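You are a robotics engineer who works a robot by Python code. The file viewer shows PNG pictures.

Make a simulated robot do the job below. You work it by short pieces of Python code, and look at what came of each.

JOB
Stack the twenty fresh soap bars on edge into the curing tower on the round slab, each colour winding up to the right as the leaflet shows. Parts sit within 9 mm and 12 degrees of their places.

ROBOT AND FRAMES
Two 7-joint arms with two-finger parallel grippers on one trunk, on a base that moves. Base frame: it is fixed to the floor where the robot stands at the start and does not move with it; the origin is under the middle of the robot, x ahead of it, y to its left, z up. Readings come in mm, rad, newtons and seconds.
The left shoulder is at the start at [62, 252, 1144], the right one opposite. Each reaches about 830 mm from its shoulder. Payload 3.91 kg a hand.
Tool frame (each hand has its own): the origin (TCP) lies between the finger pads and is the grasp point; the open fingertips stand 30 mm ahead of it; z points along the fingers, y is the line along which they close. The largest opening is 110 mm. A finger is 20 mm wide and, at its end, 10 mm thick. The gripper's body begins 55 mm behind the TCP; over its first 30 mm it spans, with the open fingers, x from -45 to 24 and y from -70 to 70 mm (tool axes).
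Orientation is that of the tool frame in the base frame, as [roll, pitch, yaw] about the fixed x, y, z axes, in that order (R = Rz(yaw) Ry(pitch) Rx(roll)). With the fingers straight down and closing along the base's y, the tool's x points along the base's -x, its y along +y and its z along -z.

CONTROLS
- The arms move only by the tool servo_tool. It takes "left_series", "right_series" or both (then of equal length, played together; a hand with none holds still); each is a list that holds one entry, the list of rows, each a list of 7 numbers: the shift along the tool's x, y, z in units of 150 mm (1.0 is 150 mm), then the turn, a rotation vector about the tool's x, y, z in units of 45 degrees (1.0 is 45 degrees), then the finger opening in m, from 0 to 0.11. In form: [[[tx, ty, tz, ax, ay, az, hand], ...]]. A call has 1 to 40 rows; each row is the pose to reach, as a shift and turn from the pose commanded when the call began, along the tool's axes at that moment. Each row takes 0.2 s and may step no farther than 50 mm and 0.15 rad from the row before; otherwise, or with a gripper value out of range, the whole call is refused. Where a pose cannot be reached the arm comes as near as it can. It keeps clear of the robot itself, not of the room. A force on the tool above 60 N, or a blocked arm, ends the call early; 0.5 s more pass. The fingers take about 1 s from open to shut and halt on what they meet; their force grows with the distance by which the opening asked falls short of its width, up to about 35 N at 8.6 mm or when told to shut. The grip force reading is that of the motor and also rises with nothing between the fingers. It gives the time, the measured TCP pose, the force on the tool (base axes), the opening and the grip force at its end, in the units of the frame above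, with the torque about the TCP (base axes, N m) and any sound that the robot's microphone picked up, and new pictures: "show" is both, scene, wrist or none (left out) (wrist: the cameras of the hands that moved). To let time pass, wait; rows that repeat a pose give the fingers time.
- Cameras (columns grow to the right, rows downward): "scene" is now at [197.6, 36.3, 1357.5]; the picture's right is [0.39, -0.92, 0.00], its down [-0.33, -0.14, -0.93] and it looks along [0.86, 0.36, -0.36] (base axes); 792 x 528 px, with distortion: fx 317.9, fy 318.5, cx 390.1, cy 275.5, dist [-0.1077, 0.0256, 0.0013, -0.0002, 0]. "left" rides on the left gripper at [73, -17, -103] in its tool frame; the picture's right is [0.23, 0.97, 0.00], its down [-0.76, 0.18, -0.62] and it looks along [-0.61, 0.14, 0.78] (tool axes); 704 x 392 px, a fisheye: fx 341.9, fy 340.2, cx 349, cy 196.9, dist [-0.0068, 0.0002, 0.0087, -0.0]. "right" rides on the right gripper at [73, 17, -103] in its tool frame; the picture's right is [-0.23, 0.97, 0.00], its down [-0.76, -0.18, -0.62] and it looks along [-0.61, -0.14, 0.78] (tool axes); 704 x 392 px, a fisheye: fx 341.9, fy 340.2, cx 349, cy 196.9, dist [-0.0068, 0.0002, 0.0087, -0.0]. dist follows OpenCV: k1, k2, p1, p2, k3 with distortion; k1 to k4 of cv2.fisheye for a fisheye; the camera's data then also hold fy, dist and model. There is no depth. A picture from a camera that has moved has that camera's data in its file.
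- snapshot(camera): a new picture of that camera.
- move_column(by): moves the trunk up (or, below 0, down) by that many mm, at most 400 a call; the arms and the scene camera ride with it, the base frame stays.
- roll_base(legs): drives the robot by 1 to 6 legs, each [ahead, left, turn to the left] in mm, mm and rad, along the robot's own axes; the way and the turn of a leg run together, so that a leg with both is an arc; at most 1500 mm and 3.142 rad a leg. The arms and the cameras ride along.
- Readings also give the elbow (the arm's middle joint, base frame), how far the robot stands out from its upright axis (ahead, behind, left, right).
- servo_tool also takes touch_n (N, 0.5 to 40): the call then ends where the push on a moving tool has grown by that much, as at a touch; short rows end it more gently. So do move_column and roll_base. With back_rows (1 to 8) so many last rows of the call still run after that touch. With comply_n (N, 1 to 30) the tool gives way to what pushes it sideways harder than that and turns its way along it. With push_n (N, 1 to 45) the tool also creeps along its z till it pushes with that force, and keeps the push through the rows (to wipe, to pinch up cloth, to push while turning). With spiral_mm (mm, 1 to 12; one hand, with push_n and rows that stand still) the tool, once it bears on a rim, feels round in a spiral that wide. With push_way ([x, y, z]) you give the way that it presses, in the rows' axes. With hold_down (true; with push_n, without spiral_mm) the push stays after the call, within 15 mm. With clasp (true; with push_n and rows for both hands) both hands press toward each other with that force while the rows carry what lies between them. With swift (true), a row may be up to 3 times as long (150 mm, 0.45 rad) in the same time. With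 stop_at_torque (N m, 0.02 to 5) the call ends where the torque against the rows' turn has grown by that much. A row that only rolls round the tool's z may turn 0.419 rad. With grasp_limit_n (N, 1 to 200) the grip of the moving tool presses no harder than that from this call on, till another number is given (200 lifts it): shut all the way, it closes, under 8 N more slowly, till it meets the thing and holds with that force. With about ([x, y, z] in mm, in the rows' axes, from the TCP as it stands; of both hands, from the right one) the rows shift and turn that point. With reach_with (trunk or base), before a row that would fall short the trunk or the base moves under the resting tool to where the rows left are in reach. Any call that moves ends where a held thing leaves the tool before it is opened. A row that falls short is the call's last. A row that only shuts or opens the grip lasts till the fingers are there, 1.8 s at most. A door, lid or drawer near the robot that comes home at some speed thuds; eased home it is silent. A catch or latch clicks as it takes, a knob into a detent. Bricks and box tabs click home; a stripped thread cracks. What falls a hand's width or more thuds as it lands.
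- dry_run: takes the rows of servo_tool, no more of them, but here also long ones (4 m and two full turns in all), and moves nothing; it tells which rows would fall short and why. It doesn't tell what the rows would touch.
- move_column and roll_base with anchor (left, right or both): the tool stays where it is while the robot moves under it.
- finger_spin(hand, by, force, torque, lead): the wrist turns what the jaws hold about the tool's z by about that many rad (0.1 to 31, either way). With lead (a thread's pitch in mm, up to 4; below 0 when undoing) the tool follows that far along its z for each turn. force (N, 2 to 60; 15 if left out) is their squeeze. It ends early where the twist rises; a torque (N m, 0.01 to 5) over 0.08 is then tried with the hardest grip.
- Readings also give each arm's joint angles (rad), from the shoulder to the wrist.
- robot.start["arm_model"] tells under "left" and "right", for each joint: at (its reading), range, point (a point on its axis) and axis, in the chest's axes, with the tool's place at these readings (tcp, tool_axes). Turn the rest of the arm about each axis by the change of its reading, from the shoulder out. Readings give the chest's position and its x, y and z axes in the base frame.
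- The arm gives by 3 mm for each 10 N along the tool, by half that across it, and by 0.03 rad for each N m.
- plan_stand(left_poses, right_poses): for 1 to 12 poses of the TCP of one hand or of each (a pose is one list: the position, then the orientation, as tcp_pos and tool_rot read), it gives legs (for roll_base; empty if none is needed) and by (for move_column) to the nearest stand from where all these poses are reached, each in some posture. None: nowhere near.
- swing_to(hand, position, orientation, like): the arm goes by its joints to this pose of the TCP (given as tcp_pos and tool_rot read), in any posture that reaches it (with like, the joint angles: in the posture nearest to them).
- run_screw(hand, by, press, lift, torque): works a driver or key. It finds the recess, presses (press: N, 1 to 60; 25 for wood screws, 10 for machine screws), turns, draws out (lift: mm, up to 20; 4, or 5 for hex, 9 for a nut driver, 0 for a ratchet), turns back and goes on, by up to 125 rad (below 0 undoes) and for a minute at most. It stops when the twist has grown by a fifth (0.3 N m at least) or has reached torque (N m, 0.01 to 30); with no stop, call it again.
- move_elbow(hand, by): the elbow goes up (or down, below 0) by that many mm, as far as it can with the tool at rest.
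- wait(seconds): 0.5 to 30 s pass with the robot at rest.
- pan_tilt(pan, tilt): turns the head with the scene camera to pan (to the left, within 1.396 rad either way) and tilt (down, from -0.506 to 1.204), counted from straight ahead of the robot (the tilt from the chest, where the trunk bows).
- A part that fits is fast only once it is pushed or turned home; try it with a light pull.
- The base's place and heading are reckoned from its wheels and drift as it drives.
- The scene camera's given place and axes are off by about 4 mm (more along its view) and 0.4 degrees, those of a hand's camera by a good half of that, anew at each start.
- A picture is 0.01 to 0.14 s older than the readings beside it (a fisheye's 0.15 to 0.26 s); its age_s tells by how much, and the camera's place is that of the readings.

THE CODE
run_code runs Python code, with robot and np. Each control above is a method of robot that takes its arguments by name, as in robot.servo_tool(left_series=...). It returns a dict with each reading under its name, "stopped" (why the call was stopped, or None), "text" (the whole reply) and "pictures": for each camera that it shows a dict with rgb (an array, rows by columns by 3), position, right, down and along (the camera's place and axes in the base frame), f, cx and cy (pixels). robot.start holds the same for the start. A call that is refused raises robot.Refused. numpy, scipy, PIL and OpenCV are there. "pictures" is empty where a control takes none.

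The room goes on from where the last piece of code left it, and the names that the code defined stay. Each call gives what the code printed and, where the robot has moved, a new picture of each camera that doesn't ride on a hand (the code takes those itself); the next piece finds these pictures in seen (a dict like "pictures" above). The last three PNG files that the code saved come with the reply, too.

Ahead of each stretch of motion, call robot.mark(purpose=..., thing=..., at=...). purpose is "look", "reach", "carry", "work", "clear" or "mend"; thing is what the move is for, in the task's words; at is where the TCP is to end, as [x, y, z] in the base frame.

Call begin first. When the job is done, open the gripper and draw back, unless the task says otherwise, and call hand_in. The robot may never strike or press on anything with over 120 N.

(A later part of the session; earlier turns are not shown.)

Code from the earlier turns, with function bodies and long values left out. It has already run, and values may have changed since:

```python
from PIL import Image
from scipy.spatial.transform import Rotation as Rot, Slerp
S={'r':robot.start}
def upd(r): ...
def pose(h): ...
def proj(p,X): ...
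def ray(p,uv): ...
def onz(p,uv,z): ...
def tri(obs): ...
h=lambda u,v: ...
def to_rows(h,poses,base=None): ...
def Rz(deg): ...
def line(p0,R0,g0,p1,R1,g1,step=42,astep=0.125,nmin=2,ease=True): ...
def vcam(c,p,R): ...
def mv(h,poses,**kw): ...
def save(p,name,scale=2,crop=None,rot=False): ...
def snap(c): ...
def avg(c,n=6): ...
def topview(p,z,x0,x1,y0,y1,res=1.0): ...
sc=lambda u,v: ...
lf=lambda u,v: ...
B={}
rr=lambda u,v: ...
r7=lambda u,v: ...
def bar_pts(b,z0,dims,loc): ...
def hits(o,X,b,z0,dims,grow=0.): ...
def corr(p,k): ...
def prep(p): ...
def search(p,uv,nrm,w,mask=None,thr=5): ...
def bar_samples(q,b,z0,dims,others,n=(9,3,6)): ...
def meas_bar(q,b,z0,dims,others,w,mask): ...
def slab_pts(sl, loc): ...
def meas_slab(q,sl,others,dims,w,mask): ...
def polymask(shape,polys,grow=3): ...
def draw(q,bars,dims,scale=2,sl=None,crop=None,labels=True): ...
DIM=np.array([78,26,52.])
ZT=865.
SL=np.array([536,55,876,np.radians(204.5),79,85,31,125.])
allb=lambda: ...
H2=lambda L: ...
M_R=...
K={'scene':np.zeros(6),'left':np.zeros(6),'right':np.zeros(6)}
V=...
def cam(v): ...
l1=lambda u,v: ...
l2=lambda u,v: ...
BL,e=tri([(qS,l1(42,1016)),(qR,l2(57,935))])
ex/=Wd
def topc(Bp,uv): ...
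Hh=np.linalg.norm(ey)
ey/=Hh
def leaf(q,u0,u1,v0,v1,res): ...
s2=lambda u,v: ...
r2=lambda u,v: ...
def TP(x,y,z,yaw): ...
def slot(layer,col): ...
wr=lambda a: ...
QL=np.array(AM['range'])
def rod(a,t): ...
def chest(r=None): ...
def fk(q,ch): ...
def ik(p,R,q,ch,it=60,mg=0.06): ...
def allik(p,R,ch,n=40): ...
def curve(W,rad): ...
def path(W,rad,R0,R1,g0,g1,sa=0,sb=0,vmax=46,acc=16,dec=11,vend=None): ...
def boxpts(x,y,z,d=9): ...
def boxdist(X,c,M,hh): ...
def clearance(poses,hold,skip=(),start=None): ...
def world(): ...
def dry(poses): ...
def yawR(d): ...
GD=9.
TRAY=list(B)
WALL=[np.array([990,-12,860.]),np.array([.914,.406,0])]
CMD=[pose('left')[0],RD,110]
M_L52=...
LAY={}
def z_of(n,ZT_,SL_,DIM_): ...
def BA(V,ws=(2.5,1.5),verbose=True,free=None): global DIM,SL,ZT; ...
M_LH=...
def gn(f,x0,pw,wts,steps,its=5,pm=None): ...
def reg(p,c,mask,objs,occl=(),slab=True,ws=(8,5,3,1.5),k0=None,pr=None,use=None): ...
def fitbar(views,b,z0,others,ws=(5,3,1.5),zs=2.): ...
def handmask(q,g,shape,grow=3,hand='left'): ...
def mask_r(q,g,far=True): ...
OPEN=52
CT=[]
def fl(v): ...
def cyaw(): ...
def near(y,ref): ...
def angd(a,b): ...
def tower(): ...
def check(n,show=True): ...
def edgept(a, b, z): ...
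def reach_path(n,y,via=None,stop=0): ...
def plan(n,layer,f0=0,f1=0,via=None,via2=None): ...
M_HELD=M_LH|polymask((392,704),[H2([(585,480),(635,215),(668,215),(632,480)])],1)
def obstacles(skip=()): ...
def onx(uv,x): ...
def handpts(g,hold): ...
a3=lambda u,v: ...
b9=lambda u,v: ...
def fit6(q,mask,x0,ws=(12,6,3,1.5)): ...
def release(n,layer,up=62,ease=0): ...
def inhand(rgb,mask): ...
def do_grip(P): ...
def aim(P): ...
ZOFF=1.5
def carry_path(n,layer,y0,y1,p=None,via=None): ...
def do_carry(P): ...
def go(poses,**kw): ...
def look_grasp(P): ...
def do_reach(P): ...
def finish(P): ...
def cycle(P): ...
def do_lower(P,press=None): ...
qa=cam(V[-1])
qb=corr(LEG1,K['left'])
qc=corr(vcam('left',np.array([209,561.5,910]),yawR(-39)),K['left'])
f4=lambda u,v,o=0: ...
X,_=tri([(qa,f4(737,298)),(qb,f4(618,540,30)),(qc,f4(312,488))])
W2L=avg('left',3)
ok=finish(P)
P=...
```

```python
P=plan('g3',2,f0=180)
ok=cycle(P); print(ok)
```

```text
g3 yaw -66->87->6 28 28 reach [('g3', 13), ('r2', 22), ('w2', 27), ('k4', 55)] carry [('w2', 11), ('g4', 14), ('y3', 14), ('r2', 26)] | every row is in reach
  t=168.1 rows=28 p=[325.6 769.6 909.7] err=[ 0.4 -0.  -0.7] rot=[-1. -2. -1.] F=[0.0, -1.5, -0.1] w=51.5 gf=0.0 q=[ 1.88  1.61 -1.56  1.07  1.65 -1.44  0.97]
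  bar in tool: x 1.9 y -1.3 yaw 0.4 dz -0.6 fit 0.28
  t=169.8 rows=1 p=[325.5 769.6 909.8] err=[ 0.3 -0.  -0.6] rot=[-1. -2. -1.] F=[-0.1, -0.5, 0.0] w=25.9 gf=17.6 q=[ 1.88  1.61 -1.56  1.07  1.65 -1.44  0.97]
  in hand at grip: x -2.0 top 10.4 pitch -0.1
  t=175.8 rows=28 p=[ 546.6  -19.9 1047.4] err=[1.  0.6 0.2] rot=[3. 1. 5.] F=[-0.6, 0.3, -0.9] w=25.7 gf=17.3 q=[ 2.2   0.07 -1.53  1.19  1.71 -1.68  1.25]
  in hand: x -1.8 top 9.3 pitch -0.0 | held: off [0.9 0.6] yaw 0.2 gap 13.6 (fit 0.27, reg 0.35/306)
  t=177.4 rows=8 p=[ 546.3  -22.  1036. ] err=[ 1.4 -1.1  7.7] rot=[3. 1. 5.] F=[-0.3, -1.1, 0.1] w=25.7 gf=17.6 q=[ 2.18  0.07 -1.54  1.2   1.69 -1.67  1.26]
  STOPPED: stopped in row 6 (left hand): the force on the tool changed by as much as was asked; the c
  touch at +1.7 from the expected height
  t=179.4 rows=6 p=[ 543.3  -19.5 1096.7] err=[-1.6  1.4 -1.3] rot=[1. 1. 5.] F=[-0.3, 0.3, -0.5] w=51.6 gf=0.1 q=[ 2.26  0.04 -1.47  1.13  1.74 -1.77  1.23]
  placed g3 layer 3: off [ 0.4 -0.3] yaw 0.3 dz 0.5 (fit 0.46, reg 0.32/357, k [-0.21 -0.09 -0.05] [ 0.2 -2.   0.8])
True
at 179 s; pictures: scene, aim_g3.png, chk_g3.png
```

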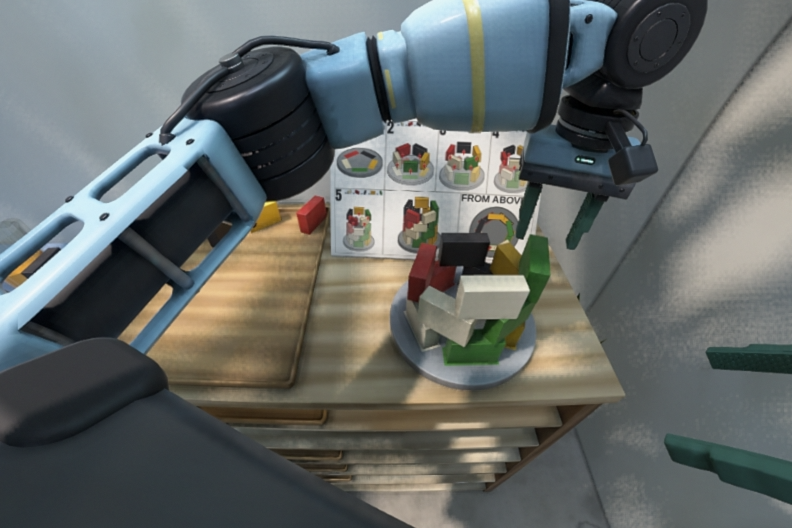

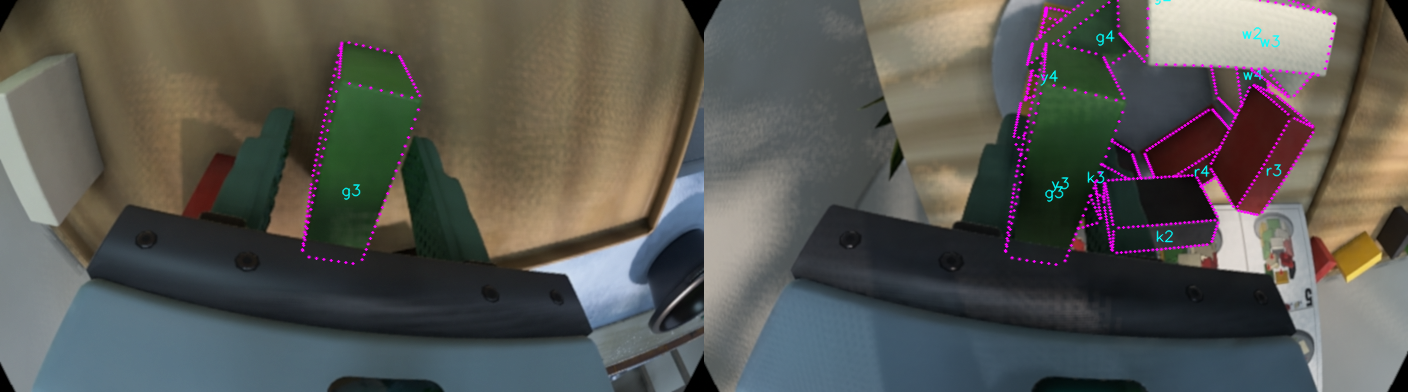

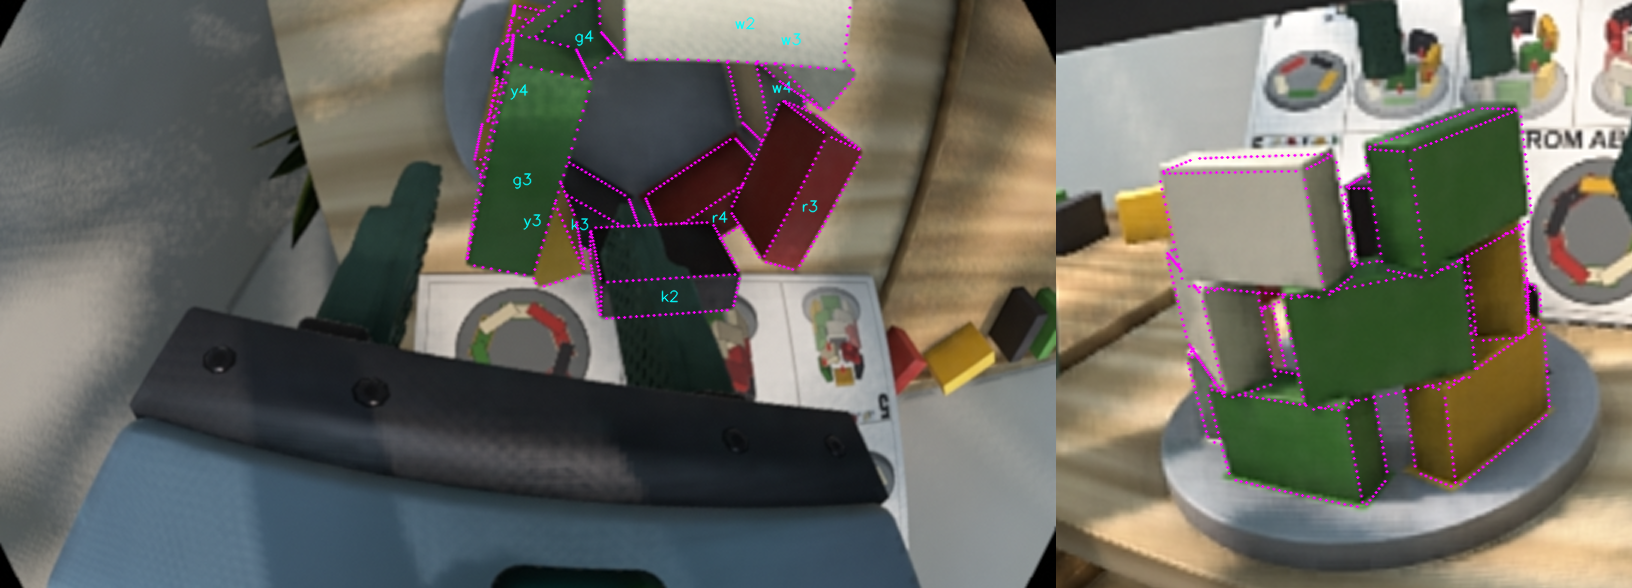

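```python
def ch_at(bx,by,th,dz=0):
    c,M=chest(); R=Rz(th).as_matrix(); return R@c+[bx,by,dz],R@M
def scara(p,R,ch):
    # seed from the plane two-link solution
    c,M=ch; th=np.arctan2(M[1,0],M[0,0]); sh=c+M@np.array([20,252,0]); w=p-R.apply([0,0,190]); d=w-sh; L=min(np.linalg.norm(d),634)
    a=np.arctan2(d[1],d[0])-th; off=np.arccos(np.clip(L/640,-1,1)); q=np.array([1.95,a+off,-1.55,2*off+.25,1.6,-1.55,0])
    yaw=np.arctan2(*(-R.apply([1,0,0]))[1::-1]); q[6]=(yaw-(a+th-off)+np.pi)%(2*np.pi)-np.pi
    return ik(p,R,np.clip(q,QL[:,0]+.07,QL[:,1]-.07),ch,mg=.04),np.linalg.norm(d)
for st in [(15,180,-24),(30,175,-22),(25,190,-26)]:
    ch=ch_at(*st); n=np.array([.914,.406]); knee=Rz(st[2]).apply([130,170,0])[:2]+st[:2]
    print(st,'shoulder',(ch[0]+ch[1]@[20,252,0]).round(),'knee room',round(369.6-knee@n),'right tcp',(Rz(st[2]).apply(pose('right')[0])+[st[0],st[1],0]).round())
    o=[]
    for nm in TRAY:
        (q,e,ea),L=scara(np.r_[B[nm][:2],1030],yawR(wr(np.degrees(B[nm][2]))),ch); o.append(f'{nm}:{L:.0f}/e{e:.0f}/q2={q[1]:.2f}')
    print('  ',*o); o=[]
    for l,cs in [(2,'ykr'),(3,'gykrw')]:
        for c in cs:
            s=slot(l,c); (q,e,ea),L=scara(np.r_[s[:2],880+54*(l+1)-9+86],yawR(wr(np.degrees(s[2]))),ch); o.append(f'{l}{c}:{L:.0f}/e{e:.0f}/q2={q[1]:.2f},q6={q[5]:.2f}')
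    print('  ',*o)
```

```text
(15, 180, -24) shoulder [ 174.  385. 1142.] knee room 69 right tcp [ 285. -142. 1082.]
   r1:506/e0/q2=1.26 y1:487/e0/q2=1.54 k1:449/e0/q2=1.82 g1:471/e0/q2=1.93 w1:516/e0/q2=2.01 y2:607/e0/q2=1.87 r2:506/e0/q2=2.28 k4:511/e0/q2=2.48
   2y:581/e0/q2=0.27,q6=-1.84 2k:507/e0/q2=0.56,q6=-1.86 2r:446/e0/q2=0.56,q6=-1.84 3g:607/e0/q2=0.10,q6=-1.92 3y:569/e0/q2=0.38,q6=-1.94 3k:488/e0/q2=0.57,q6=-1.94 3r:479/e0/q2=0.40,q6=-1.58 3w:557/e0/q2=0.15,q6=-1.92
(30, 175, -22) shoulder [ 182.  385. 1142.] knee room 59 right tcp [ 311. -137. 1082.]
   r1:498/e0/q2=1.25 y1:480/e0/q2=1.53 k1:443/e0/q2=1.81 g1:465/e0/q2=1.92 w1:511/e0/q2=2.00 y2:603/e0/q2=1.86 r2:503/e0/q2=2.27 k4:509/e0/q2=2.46
   2y:575/e0/q2=0.25,q6=-1.84 2k:501/e0/q2=0.53,q6=-1.85 2r:441/e0/q2=0.53,q6=-1.84 3g:602/e0/q2=0.08,q6=-1.91 3y:563/e0/q2=0.35,q6=-1.93 3k:482/e0/q2=0.54,q6=-1.94 3r:475/e0/q2=0.36,q6=-1.55 3w:553/e0/q2=0.12,q6=-1.91
(25, 190, -26) shoulder [ 191.  389. 1142.] knee room 56 right tcp [ 283. -141. 1082.]
   r1:488/e0/q2=1.33 y1:470/e0/q2=1.62 k1:433/e0/q2=1.90 g1:456/e0/q2=2.02 w1:502/e0/q2=2.11 y2:595/e0/q2=1.98 r2:496/e0/q2=2.37 k4:503/e0/q2=2.52
   2y:571/e0/q2=0.31,q6=-1.84 2k:496/e0/q2=0.59,q6=-1.86 2r:437/e0/q2=0.58,q6=-1.84 3g:598/e0/q2=0.14,q6=-1.92 3y:558/e0/q2=0.42,q6=-1.94 3k:478/e0/q2=0.60,q6=-1.94 3r:472/e0/q2=0.39,q6=-1.50 3w:550/e0/q2=0.17,q6=-1.92
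at 179 s; pictures: none, as the robot has not moved
```

```python
p=CMD[0]; tgt=np.array([345,545,1070.])
ps=path([p,[p[0],p[1],1116],edgept(p[:2],tgt[:2],1116),tgt],[(14,30),(70,90)],CMD[1],yawR(-5),OPEN,OPEN,10,10)
print(len(ps),clearance(ps,False),dry(ps))
robot.mark(purpose='reach',thing='yellow soap bar',at=[622.,559.,910.])
r=go(ps)
SC4=avg('scene',4); V.append(dict(c='scene',p=SC4,m=polymask((528,792),[[(0,60),(180,60),(200,300),(0,340)],H2([(0,742),(170,675),(240,678),(330,735),(340,780),(830,1056),(0,1056)])],4),bars=TRAY+list(LAY),k=np.zeros(6)))
odo0=np.array(S['r']['robot x, y, heading'])
r=upd(robot.roll_base(legs=[[-19,179,-0.401]])); print(r['text'])
```

```text
18 [('g3', 35), ('w2', 50), ('g4', 88), ('y3', 88)] every row is in reach
  t=183.5 rows=18 p=[ 343.9  545.3 1068.9] err=[-1.1  0.3 -1.1] rot=[ 3. -0. -0.] F=[-0.4, -1.1, -0.5] w=51.6 gf=0.1 q=[ 2.22  1.66 -1.39  1.89  1.67 -1.93  0.16]
time_s: 185.8
left_tcp_pos: [544.3, 546.3, 1069.2]
left_tool_rot: [3.138, 0.0, 2.652]
left_contact_force: [-0.2, -0.6, -0.3]
left_torque: [0.0, -0.05, 0.0]
left_grip_width: 51.6
left_finger_force: 0.0
left_joint angles: [2.225, 1.663, -1.391, 1.895, 1.676, -1.932, 0.161]
left_elbow: [298.4, 694.8, 1147.6]
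right_tcp_pos: [290.6, -138.6, 1083.4]
right_tool_rot: [3.132, 0.699, -2.44]
right_contact_force: [0.0, 1.7, -0.1]
right_torque: [0.05, 0.04, -0.03]
right_grip_width: 109.9
right_finger_force: 0.1
right_joint angles: [1.602, 1.171, -0.742, 2.436, -1.424, 1.279, -3.007]
right_elbow: [-8.3, -406.9, 1101.4]
trunk travel left (down, up): [-406.0, 109.0]
robot x, y, heading: [15.0, 183.8, -0.405]
stands out: [447.0, 289.0, 644.0, 625.0]
chest position: [55.2, 161.0, 1151.4]
chest axes: [[0.8268, -0.348, -0.4419], [0.3884, 0.9215, 0.0009], [0.4069, -0.1724, 0.8971]]
head pan, tilt: [0.421, 0.798]
at 186 s; pictures: scene
```

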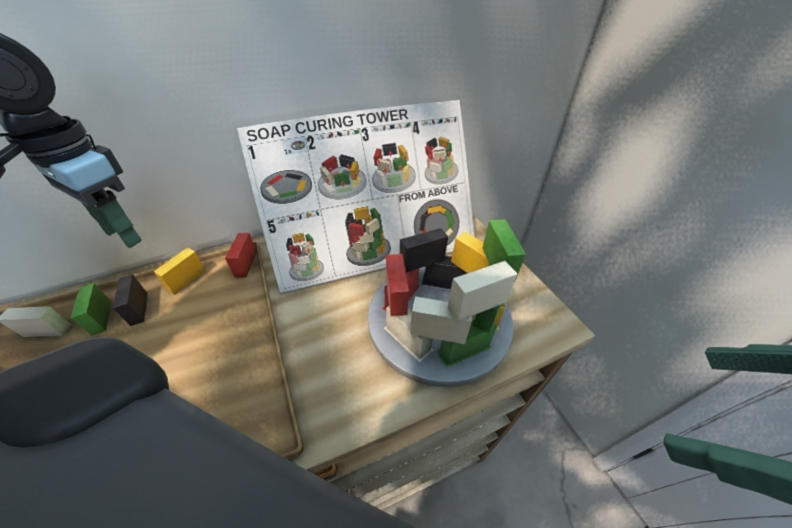

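```python
SC5=avg('scene',5); PL5=avg('left',4); PR5=avg('right',4)
for p_ in (SC5,PL5,PR5): prep(p_)
M_SC5=polymask((528,792),[[(0,30),(60,60),(125,170),(145,245),(120,250),(50,200),(0,200)],H2([(0,742),(170,675),(240,678),(330,735),(340,780),(830,1056),(0,1056)])],4)
NV=[(SC5,'scene',M_SC5),(PL5,'left',M_L52),(PR5,'right',M_R)]
def Tf(X,t):
    c=np.array([SL[0],SL[1],0]); return Rot.from_euler('z',t[2]).apply(X-c)+c+[t[0],t[1],t[3]]
def Tinv_cam(q,t):
    c=np.array([SL[0],SL[1],0]); Ri=Rot.from_euler('z',-t[2]); q=dict(q); q['position']=Ri.apply(q['position']-c-[t[0],t[1],t[3]])+c
    for k in('right','down','along'): q[k]=Ri.apply(q[k])
    return q
t=np.zeros(4); w=world()
for ww in (7,5,3,2,1.5):
    D=[]
    for p_,c,m_ in NV:
        q0=corr(p_,K[c]); q=Tinv_cam(q0,t); X=[];Ms=[]
        for n,(b,z0) in w.items():
            m=meas_bar(q,b,z0,DIM,[a for j,a in w.items() if j!=n],ww*(1.6 if c=='left' else 1),m_)
            if m is not None: X.append(bar_pts(b,z0,DIM,m[0])); Ms.append(m)
        if X: D.append((q0,np.vstack(X),np.vstack([m[1] for m in Ms]),np.vstack([m[2] for m in Ms]),np.concatenate([m[3] for m in Ms])))
    f=lambda t:np.concatenate([((proj(q0,Tf(X,t))-U)*N).sum(1) for q0,X,U,N,wt in D])
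    t,med,sd=gn(f,t,1/np.array([15,15,.03,2])**2,np.concatenate([d[4] for d in D])*min(1,1.5/ww),[1e-3,1e-3,1e-6,1e-3],pm=np.zeros(4))
    print(t[:2].round(1),np.degrees(t[2]).round(2),t[3].round(1),round(med,2),[len(d[1]) for d in D])
qs=[Tinv_cam(corr(p_,K[c]),t) for p_,c,m_ in NV]
Image.fromarray(draw(qs[0],w,DIM,3,SL,(0,180,560,400),False)).save('a.png')
Image.fromarray(draw(qs[1],w,DIM,2,None)).save('b.png')
Image.fromarray(draw(qs[2],w,DIM,2,SL,None,False)).rotate(180).save('c.png')
```

```text
[1.3 3.5] 0.41 -0.7 0.64 [661, 299, 584]
[1.3 3.7] 0.41 -0.6 0.56 [651, 301, 586]
[1.1 3.7] 0.39 -0.4 0.5 [646, 296, 556]
[1.1 3.6] 0.39 -0.3 0.46 [628, 295, 532]
[1.1 3.6] 0.38 -0.2 0.43 [601, 288, 500]
at 186 s; pictures: a.png, b.png, c.png
```

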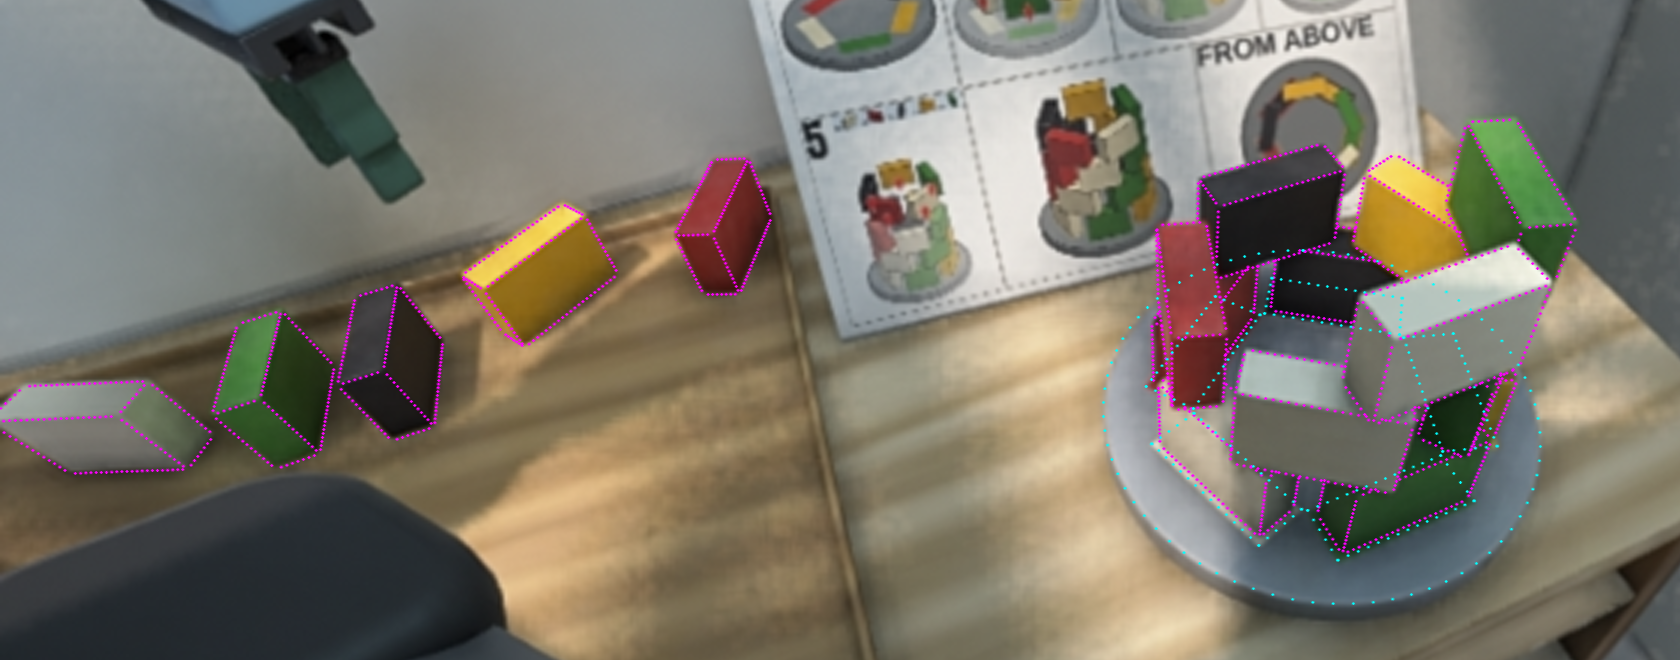

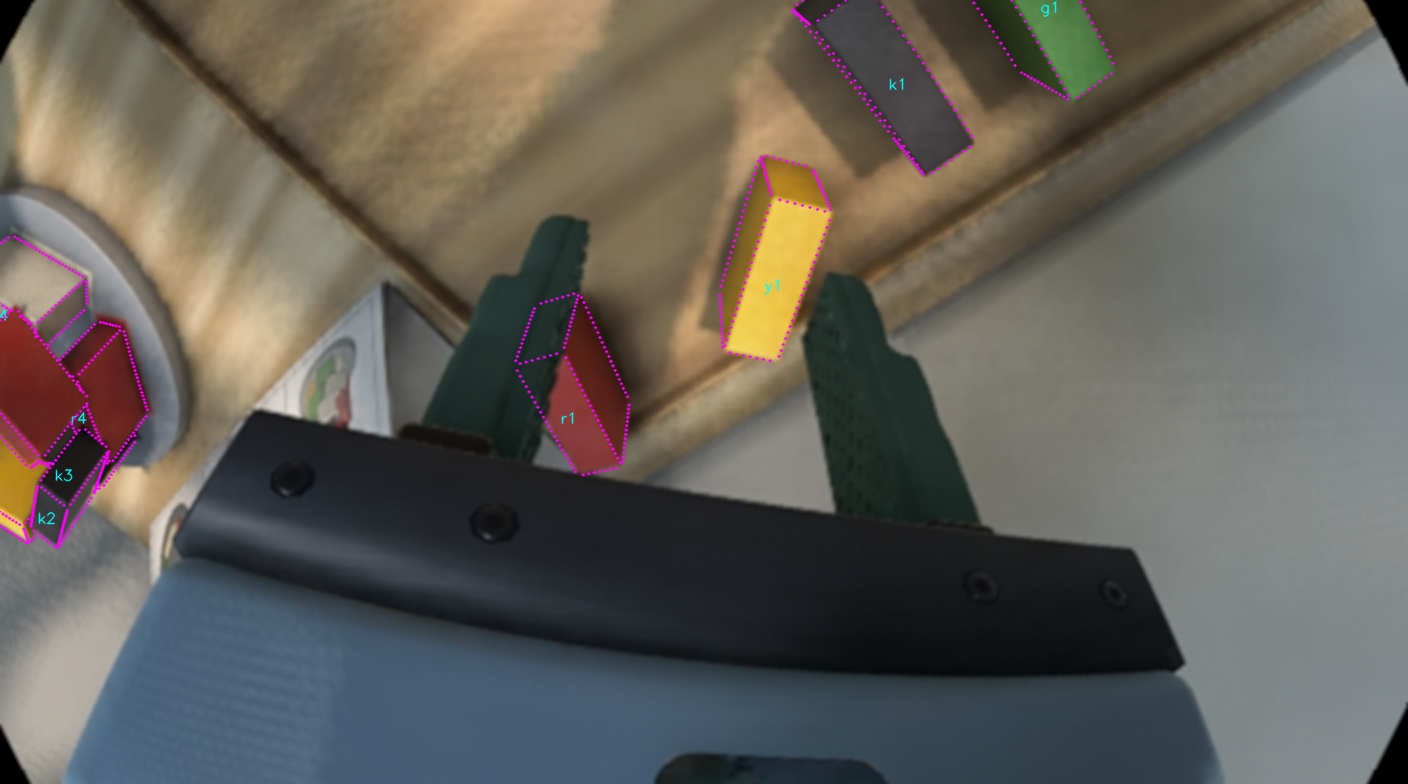

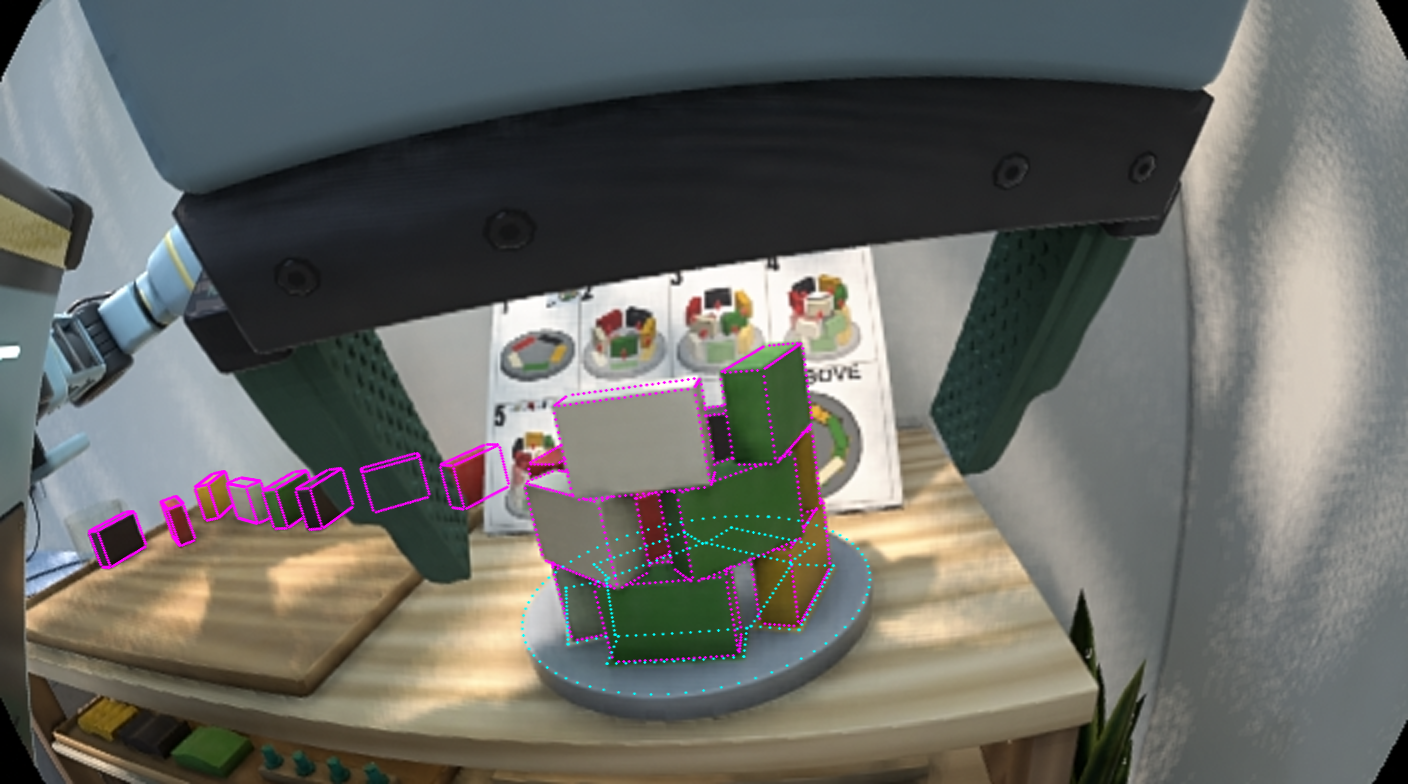

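```python
t[3]=0; Rt=Rot.from_euler('z',t[2])
for v in V:
    p_=dict(v['p']); p_['position']=Tf(p_['position'],t)
    for k in('right','down','along'): p_[k]=Rt.apply(p_[k])
    v['p']=p_
for n in B: B[n]=np.r_[Tf(np.r_[B[n][:2],0],t)[:2],B[n][2]+t[2]]
BL=Tf(BL,t); ex=Rt.apply(ex); ey=Rt.apply(ey); WALL=[Tf(WALL[0],t),Rt.apply(WALL[1])]
SL[:2]+=t[:2]; SL[3]+=t[2]
iB=len(V)
for p_,c,m_ in NV: V.append(dict(c=c,p=p_,m=m_,bars=TRAY+list(LAY),k=np.zeros(6)))
BA(V); KR=V[iB+2]['k'].copy(); M_R1=M_R
p,R=pose('left'); CMD[:]=[p,yawR(-5+np.degrees(-0.405-0.003)*.5+np.degrees(2.652-np.pi+np.radians(5))*.5),OPEN]; print(cyaw(),np.degrees(2.652-np.pi))
qS1=cam(V[0]); qS5=cam(V[iB]); qL5=cam(V[iB+1])
save(SC5,'a',6,crop=(200,110,340,310))
print('old TL',BL+ey*Hh,'BL',BL)
```

```text
median px [0.2, 0.23, 0.3, 0.34, 0.36, 0.23, 0.15, 0.22, 0.33, 0.33, 0.34, 0.3, 0.25, 0.24, 0.18, 0.29, 0.32, 0.32, 0.3, 0.32, 0.2, 0.2, 0.28, 0.24]
scene [-0.16 -0.06  0.23] [ 0.2 -0.7  0.2]
left [-0.34  0.08 -0.04] [-0.5  0.4 -1.6]
right [-0.23  0.12  0.05] [ 2.3 -0.9  4.8]
last view [-0.06 -0.02  0.06] [ 0.  -0.2  0.4]
DIM [77.27 25.38 54.54] ZT 865.1 SL [536.76  58.71 879.83] 204.56 [76.42 83.96 31.76] sd [0.94 0.23 0.23 0.89]
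-28.214135386321633 -28.05159273130567
old TL [ 730.45334508  409.79657062 1124.47825883] BL [591.14253941 356.97661741 863.59191366]
at 186 s; pictures: a.png
```

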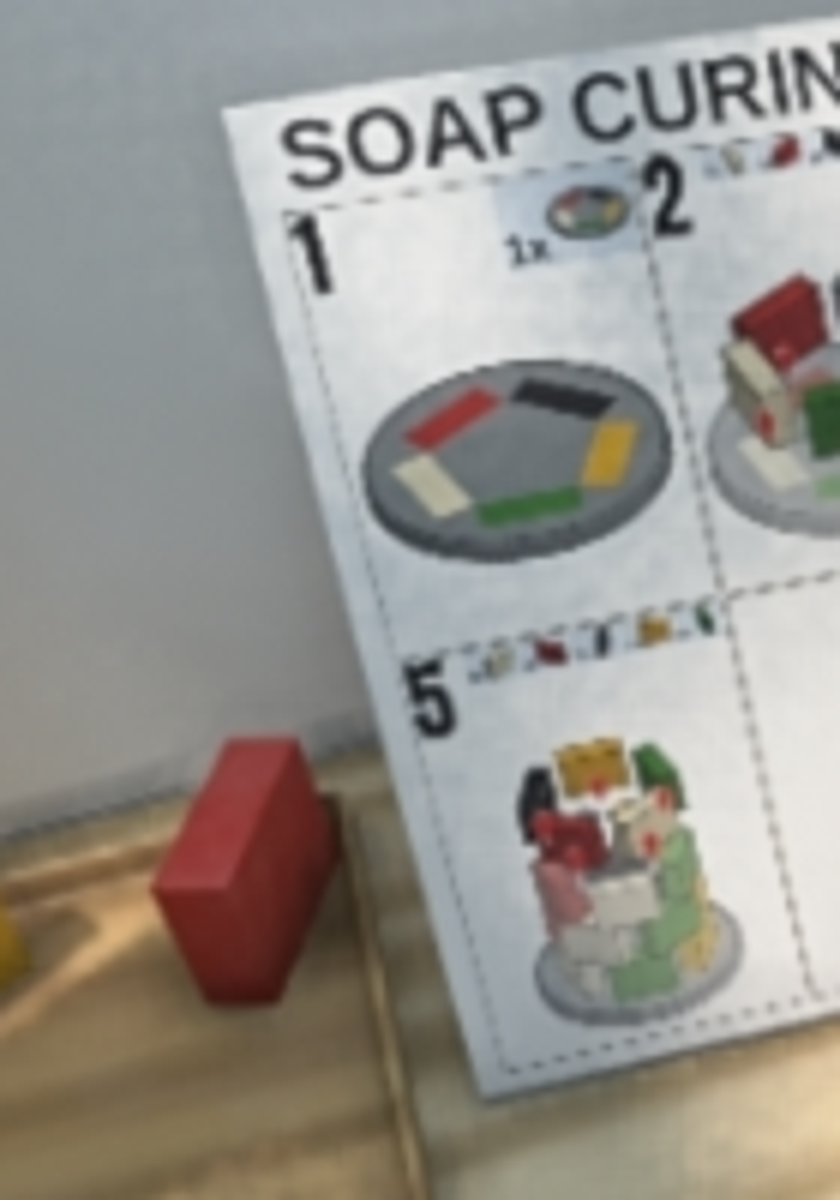

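```python
c6=lambda u,v:np.array([200+(u+.5)/6-.5,110+(v+.5)/6-.5])
TLn,e=tri([(qS1,l1(39,29)),(qS5,c6(222,108))]); print(TLn,e)
BLn,e=tri([(qS1,l1(42,1016)),(qS5,c6(482,1100)),(qL5,s2(386,282))]); print(BLn,e)
print('edge in left cam',proj(qL5,[BL+ey*h_ for h_ in (0,40,80,120)])*2)
bk=onz(qL5,[s2(900,333),s2(1380,25),s2(650,480)],860); print('table back edge',bk.round(),((bk-WALL[0])@WALL[1]).round())
P=plan('y1',2,f1=0); P2=plan('y1',2,f1=180)
```

```text
[ 735.09198084  409.71307346 1124.36998433] [0.02929644043679347, 0.033277314053040685]
[593.05882404 358.27207018 862.1683309 ] [0.20643952204794083, 0.15096858731944343, 0.5290476139784338]
edge in left cam [[381.25219421 279.5112338 ]
 [384.11217906 338.33582244]
 [389.16624905 404.76362003]
 [397.0963674  478.8767918 ]]
table back edge [[703. 627. 860.]
 [543. 974. 860.]
 [780. 456. 860.]] [-3. -5. -3.]
y1 yaw -28->-28->-101 15 22 reach [('y1', 13), ('wall', 29), ('r1', 53), ('k1', 53)] carry [('g3', 11), ('k2', 14), ('y3', 14), ('leaflet', 18)] | every row is in reach
y1 yaw -28->-28->79 15 24 reach [('y1', 13), ('wall', 29), ('r1', 53), ('k1', 53)] carry [('g3', 11), ('k2', 14), ('y3', 14), ('leaflet', 14)] | every row is in reach
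at 186 s; pictures: scene
```

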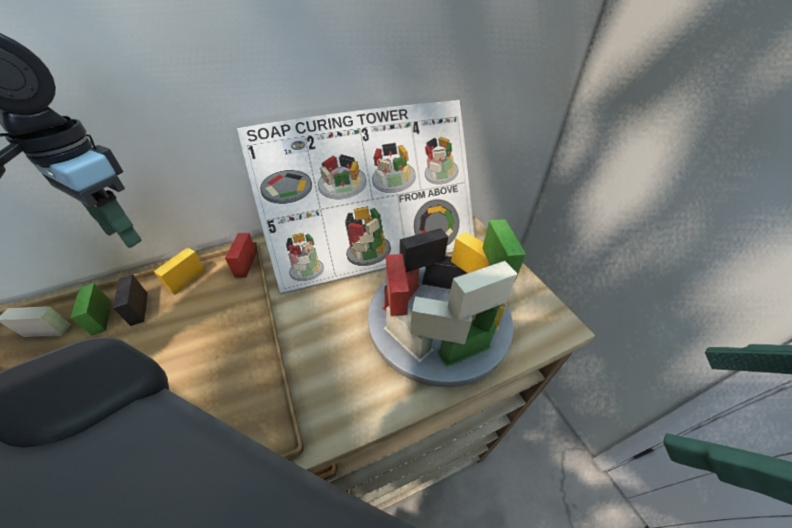

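```python
BL=(BL+BLn)/2; ey=(TLn-BL); ey-=ex*(ey@ex); Hh=np.linalg.norm(ey); ey/=Hh
P=plan('y1',2,via2=[575,400,1075]); b=B['y1']
P['a']=path([CMD[0],[b[0],b[1],1005],[b[0],b[1],ZT+54-GD]],[(70,42)],CMD[1],yawR(P['y0']),OPEN,OPEN,0,75)
print(clearance(P['a'],False),dry(P['a']))
assert do_reach(P)
Y1S=avg('scene',3); Y1P=pose('left')
ok=finish(P); print(ok)
if ok: P=plan('k1',2)
```

```text
y1 yaw -28->-28->-101 15 22 reach [('y1', 13), ('wall', 29), ('r1', 53), ('k1', 53)] carry [('g3', 11), ('k2', 14), ('y3', 14), ('wall', 29)] | every row is in reach
[('y1', 13), ('wall', 29), ('r1', 53), ('k1', 53)] every row is in reach
  t=187.8 rows=8 p=[619.8 565.2 910.1] err=[-0.4  1.4  0. ] rot=[4. 1. 8.] F=[0.2, 0.5, 0.3] w=51.6 gf=0.0 q=[ 1.91  1.54 -1.58  1.62  1.56 -1.45  0.  ]
  bar in tool: x -0.1 y -3.6 yaw -0.1 dz -0.1 fit 0.47
  t=189.5 rows=2 p=[619.  560.7 910.9] err=[0.5 0.1 0.8] rot=[ 4.  1. 10.] F=[-0.3, -0.5, 0.1] w=25.8 gf=17.1 q=[ 1.91  1.54 -1.57  1.63  1.56 -1.45  0.01]
  in hand at grip: x -0.4 top 8.8 pitch -0.3
  t=194.4 rows=22 p=[ 615.4   46.7 1046.3] err=[ 3.7  3.1 -1. ] rot=[ 7. -2.  7.] F=[0.0, -0.9, -1.7] w=25.8 gf=16.8 q=[ 2.21  0.3  -1.58  1.16  1.71 -1.68 -0.5 ]
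  in hand: x -1.2 top 5.5 pitch -0.2 | held: off [2.1 0.2] yaw 6.1 gap 9.8 (fit 0.15, reg 0.41/202)
CHECK aim
False
at 194 s; pictures: scene, aim_y1.png
```

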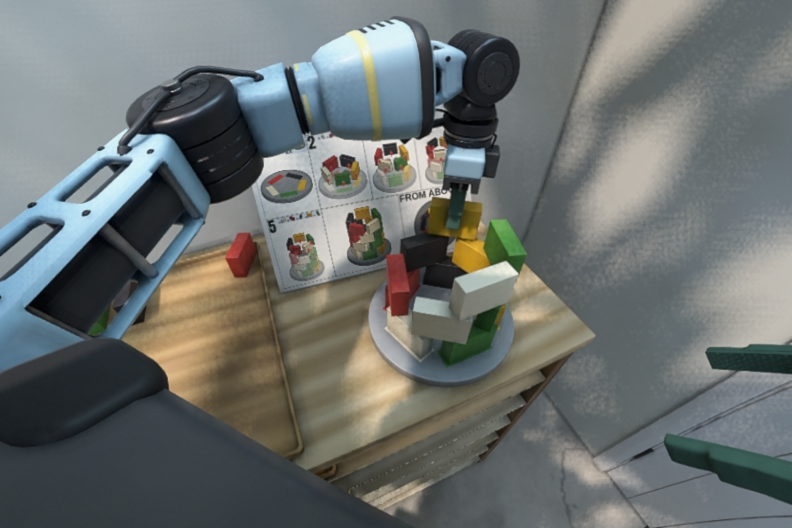

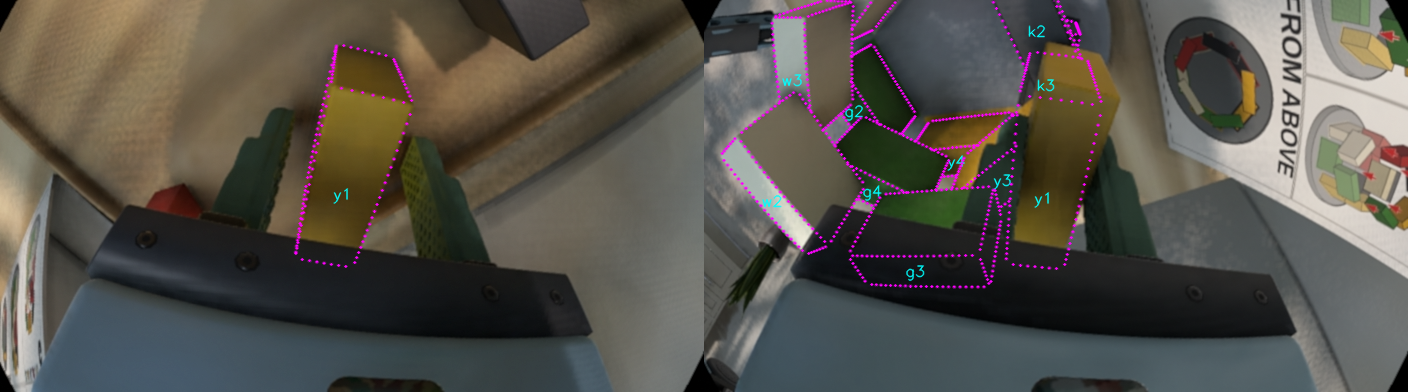

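```python
CMD[0]=pose('left')[0]; CMD[1]=Rot.from_rotvec([.005,0,.008])*CMD[1]
def tool_from_cam(q):
    q0=corr(vcam('left',[0,0,0],Rot.identity()),K['left'])
    M0=np.array([q0['right'],q0['down'],q0['along']]); M=np.array([q['right'],q['down'],q['along']])
    R=Rot.from_matrix(M.T@M0); return q['position']-R.apply(q0['position']),R
def aim(P):
    n,layer=P['n'],P['layer']; s=slot(layer,n[0])
    PL=avg('left',3); prep(PL); w=world(); h,hm=inhand(PL['rgb'],M_LH); P['h']=h
    P['slip']=float(np.clip(9.3-(h[3]+54),-4,8))
    def heldpose(q):
        p,R=tool_from_cam(q); c=p+R.apply([-h[0],0.4,27-(h[3]+54)]); d=R.apply([1,0,0]); return np.r_[c[:2],np.arctan2(d[1],d[0])],c[2]-27
    k,med,cnt=reg(PL,'left',M_LH,w,[heldpose(corr(PL,K['left']))]); qL=corr(PL,K['left']+k); held=heldpose(qL)
    x,m2,sd=fitbar([(qL,M_HELD,1)],*held,[],ws=(3,1.5),zs=1.)
    P['off']=(x[:2]+held[0][:2])/2-s[:2]; P['oy']=angd(held[0][2],s[2]); zb=SL[2]+DIM[2]*layer; P['gap']=x[3]-zb
    print(f'  in hand: x {h[0]:.1f} top {h[3]+54:.1f} pitch {np.degrees(h[4]):.1f} | held: off {P["off"].round(1)} (fit differs {(x[:2]-held[0][:2]).round(1)}) yaw {P["oy"]:.1f} gap {x[3]-zb:.1f} (fit {m2:.2f}, reg {med:.2f}/{cnt})')
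    t=tower(); t[n]=(x[:3],x[3]); Image.fromarray(np.hstack([P['im'],draw(qL,t,DIM,1,None)])).save('aim_'+n+'.png')
    return np.abs(P['off']).max()<5.5 and abs(P['oy'])<3.5 and med<.6 and cnt>25
def do_lower(P,press=None):
    layer=P['layer']; zc=SL[2]+54*(layer+1)-GD+ZOFF+max(0,layer-1)*1.3+1.1*P['slip']; p0=CMD[0].copy(); xy=p0[:2]-P['off']*.9; R=yawR(P['y1'])
    z1=min(zc+3,p0[2]-2); zs=list(np.linspace(p0[2],z1,3)[1:])+list(np.arange(z1-1.5,zc-7.5,-1.5))
    if np.linalg.norm(P['off'])>3: zs=[p0[2]-(p0[2]-z1)*.15]+zs
    ps=[(np.r_[p0[:2]+(xy-p0[:2])*min(1,(i+1)/2),z],R,0) for i,z in enumerate(zs)]
    r=go(ps,touch_n=3); z=r['left_tcp_pos'][2]; print(f'  touch at {z-zc:+.1f} from the expected height')
    if not r['stopped']: return False
    CMD[0]=np.r_[xy,z]; CT.append((layer,z-zc,P['slip']))
    return abs(z-zc)<4.5
print(aim(P))
```

```text
in hand: x -1.4 top 6.1 pitch -0.2 | held: off [6.1 4. ] (fit differs [-0.7  0.1]) yaw 0.6 gap 8.0 (fit 0.39, reg 0.41/198)
False
at 194 s; pictures: aim_y1.png
```

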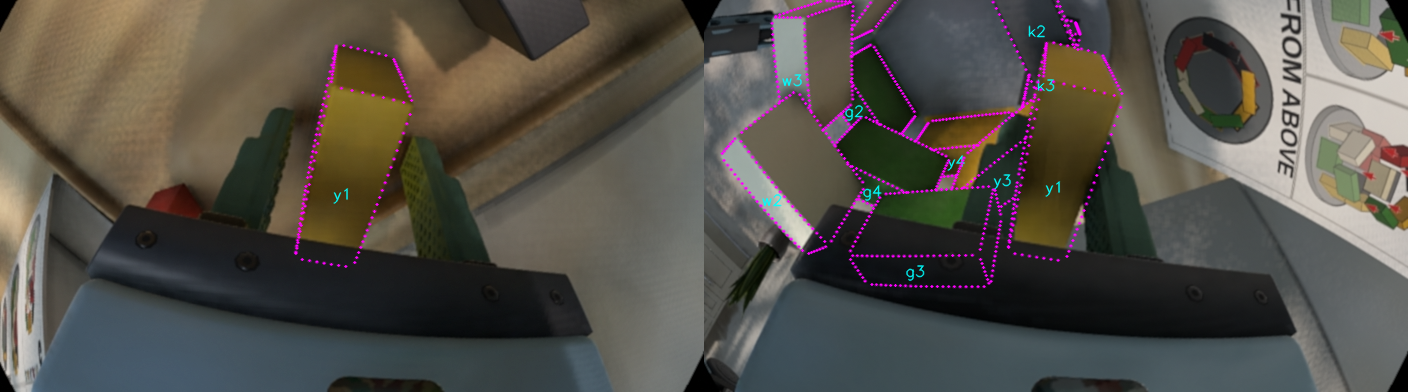

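```python
P['off']=P['off']/0.9*0.97
assert do_lower(P); release('y1',2); o=check('y1')
P=plan('k1',2)
```

```text
t=196.0 rows=9 p=[ 609.    40.9 1039.7] err=[-0.5 -1.9  6.5] rot=[-3. -3. -3.] F=[0.0, 0.1, 0.1] w=25.8 gf=17.6 q=[ 2.2   0.3  -1.58  1.18  1.7  -1.67 -0.48]
  STOPPED: stopped in row 5 (left hand): the force on the tool changed by as much as was asked; the c
  touch at +0.5 from the expected height
  t=197.9 rows=6 p=[ 608.3   41.8 1103.9] err=[-1.2 -1.   2.2] rot=[-3. -3. -3.] F=[0.1, 0.1, -1.0] w=51.9 gf=0.0 q=[ 2.28  0.26 -1.52  1.1   1.74 -1.78 -0.52]
  placed y1 layer 3: off [-0.3 -1.7] yaw 0.2 dz 0.2 (fit 0.42, reg 0.26/193, k [ 0.11 -0.23 -0.29] [2.1 0.1 1.6])
k1 yaw -101->-154->-209 20 21 reach [('k1', 13), ('g1', 16), ('y1', 31), ('wall', 35)] carry [('y1', 13), ('r3', 14), ('k2', 14), ('g1', 29)] | every row is in reach
at 198 s; pictures: scene, chk_y1.png
```

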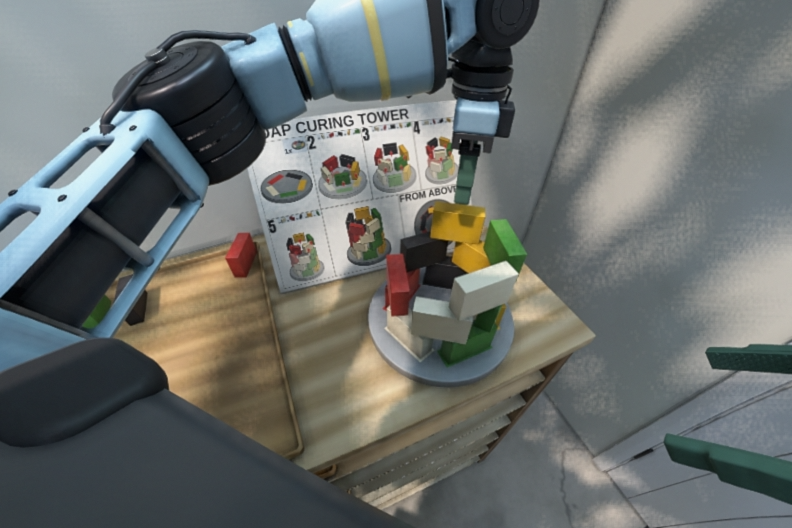

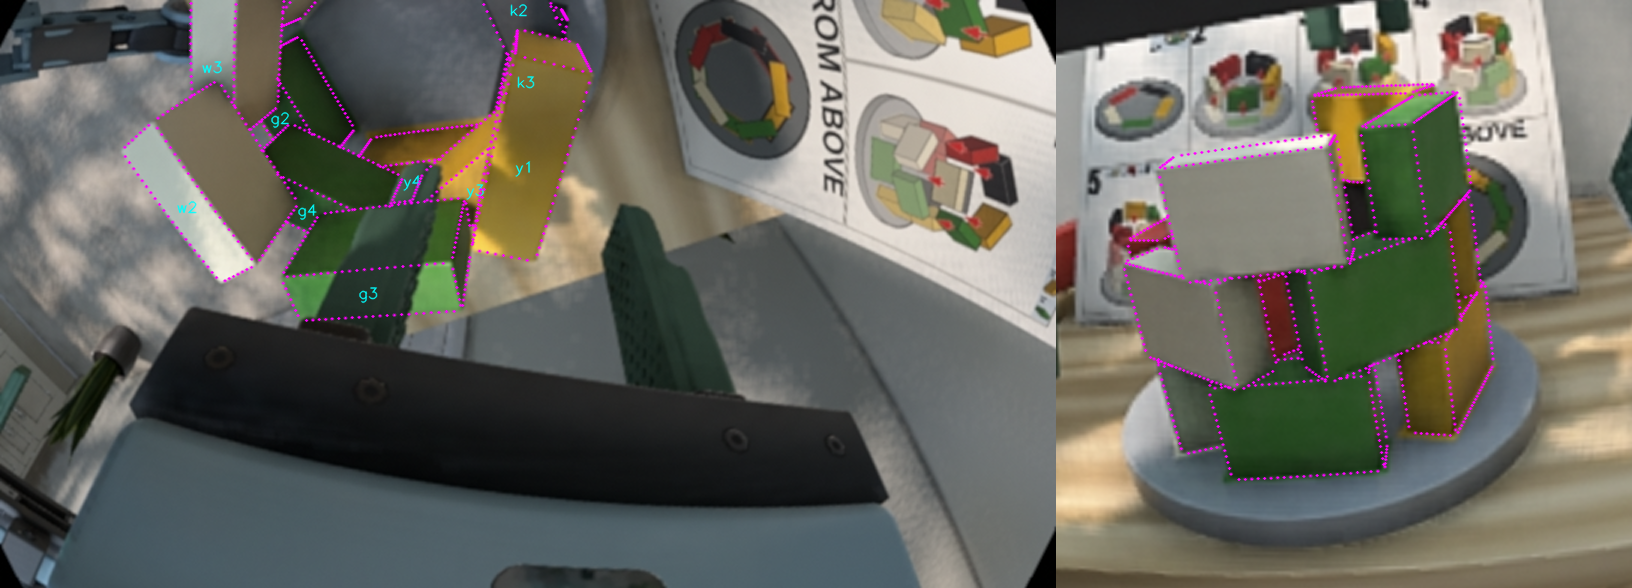

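```python
P=plan('k1',2,f0=180)
ok=cycle(P); print(ok)
if ok: P=plan('r2',2); P2=plan('r2',2,f0=180)
```

```text
k1 yaw -101->26->-29 24 21 reach [('k1', 13), ('g1', 16), ('y1', 31), ('g3', 48)] carry [('y1', 13), ('r3', 14), ('k2', 14), ('g1', 29)] | every row is in reach
  t=203.1 rows=24 p=[544.1 627.3 910.6] err=[ 0.2 -0.7  0.5] rot=[ 1.  1. -2.] F=[0.6, 0.2, 0.5] w=51.9 gf=0.0 q=[ 2.23  1.83 -1.84  1.8   1.5  -1.51  0.84]
  bar in tool: x 0.7 y -0.9 yaw -0.5 dz -1.2 fit 0.25
  t=204.9 rows=1 p=[545.3 626.5 910.4] err=[ 1.4 -1.5  0.3] rot=[ 1.  1. -2.] F=[0.0, -0.4, -0.4] w=25.7 gf=17.8 q=[ 2.23  1.83 -1.84  1.8   1.5  -1.51  0.84]
  in hand at grip: x -0.2 top 7.0 pitch 0.2
  t=209.6 rows=21 p=[ 575.4  123.  1050.5] err=[ 0.5 -1.9  3.2] rot=[-1. -4. -1.] F=[0.3, 0.5, -1.6] w=25.7 gf=17.1 q=[ 2.23  0.58 -1.57  1.58  1.74 -1.68  0.9 ]
  in hand: x -0.3 top 7.2 pitch 0.2 | held: off [ 3.4 -2.1] (fit differs [-0.6 -0.9]) yaw 0.1 gap 14.8 (fit 0.19, reg 0.31/231)
  t=212.0 rows=9 p=[ 571.3  125.6 1037. ] err=[-0.6 -1.2  5.1] rot=[-1. -1. -1.] F=[0.4, 0.0, 0.3] w=25.7 gf=17.7 q=[ 2.21  0.59 -1.58  1.62  1.72 -1.66  0.92]
  STOPPED: stopped in row 9 (left hand): the force on the tool changed by as much as was asked; the c
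  touch at -0.9 from the expected height
  t=213.8 rows=6 p=[ 571.   125.9 1097.3] err=[-0.9 -0.9 -1.7] rot=[-1. -1. -1.] F=[-0.8, -0.1, -0.4] w=51.7 gf=0.0 q=[ 2.29  0.56 -1.52  1.55  1.79 -1.77  0.9 ]
  placed k1 layer 3: off [-1.3  0.6] yaw 0.5 dz 0.2 (fit 0.43, reg 0.27/262, k [ 0.08 -0.01 -0.18] [-0.1  1.6  2.5])
True
r2 yaw -29->-96->-137 23 26 reach [('r2', 13), ('k1', 29), ('k4', 32), ('y2', 38)] carry [('k1', 10), ('w2', 11), ('r3', 14), ('w3', 14)] | every row is in reach
r2 yaw -29->84->43 24 26 reach [('r2', 13), ('k1', 29), ('k4', 32), ('y2', 38)] carry [('k1', 10), ('w2', 11), ('r3', 14), ('w3', 14)] | every row is in reach
at 214 s; pictures: scene, aim_k1.png, chk_k1.png
```

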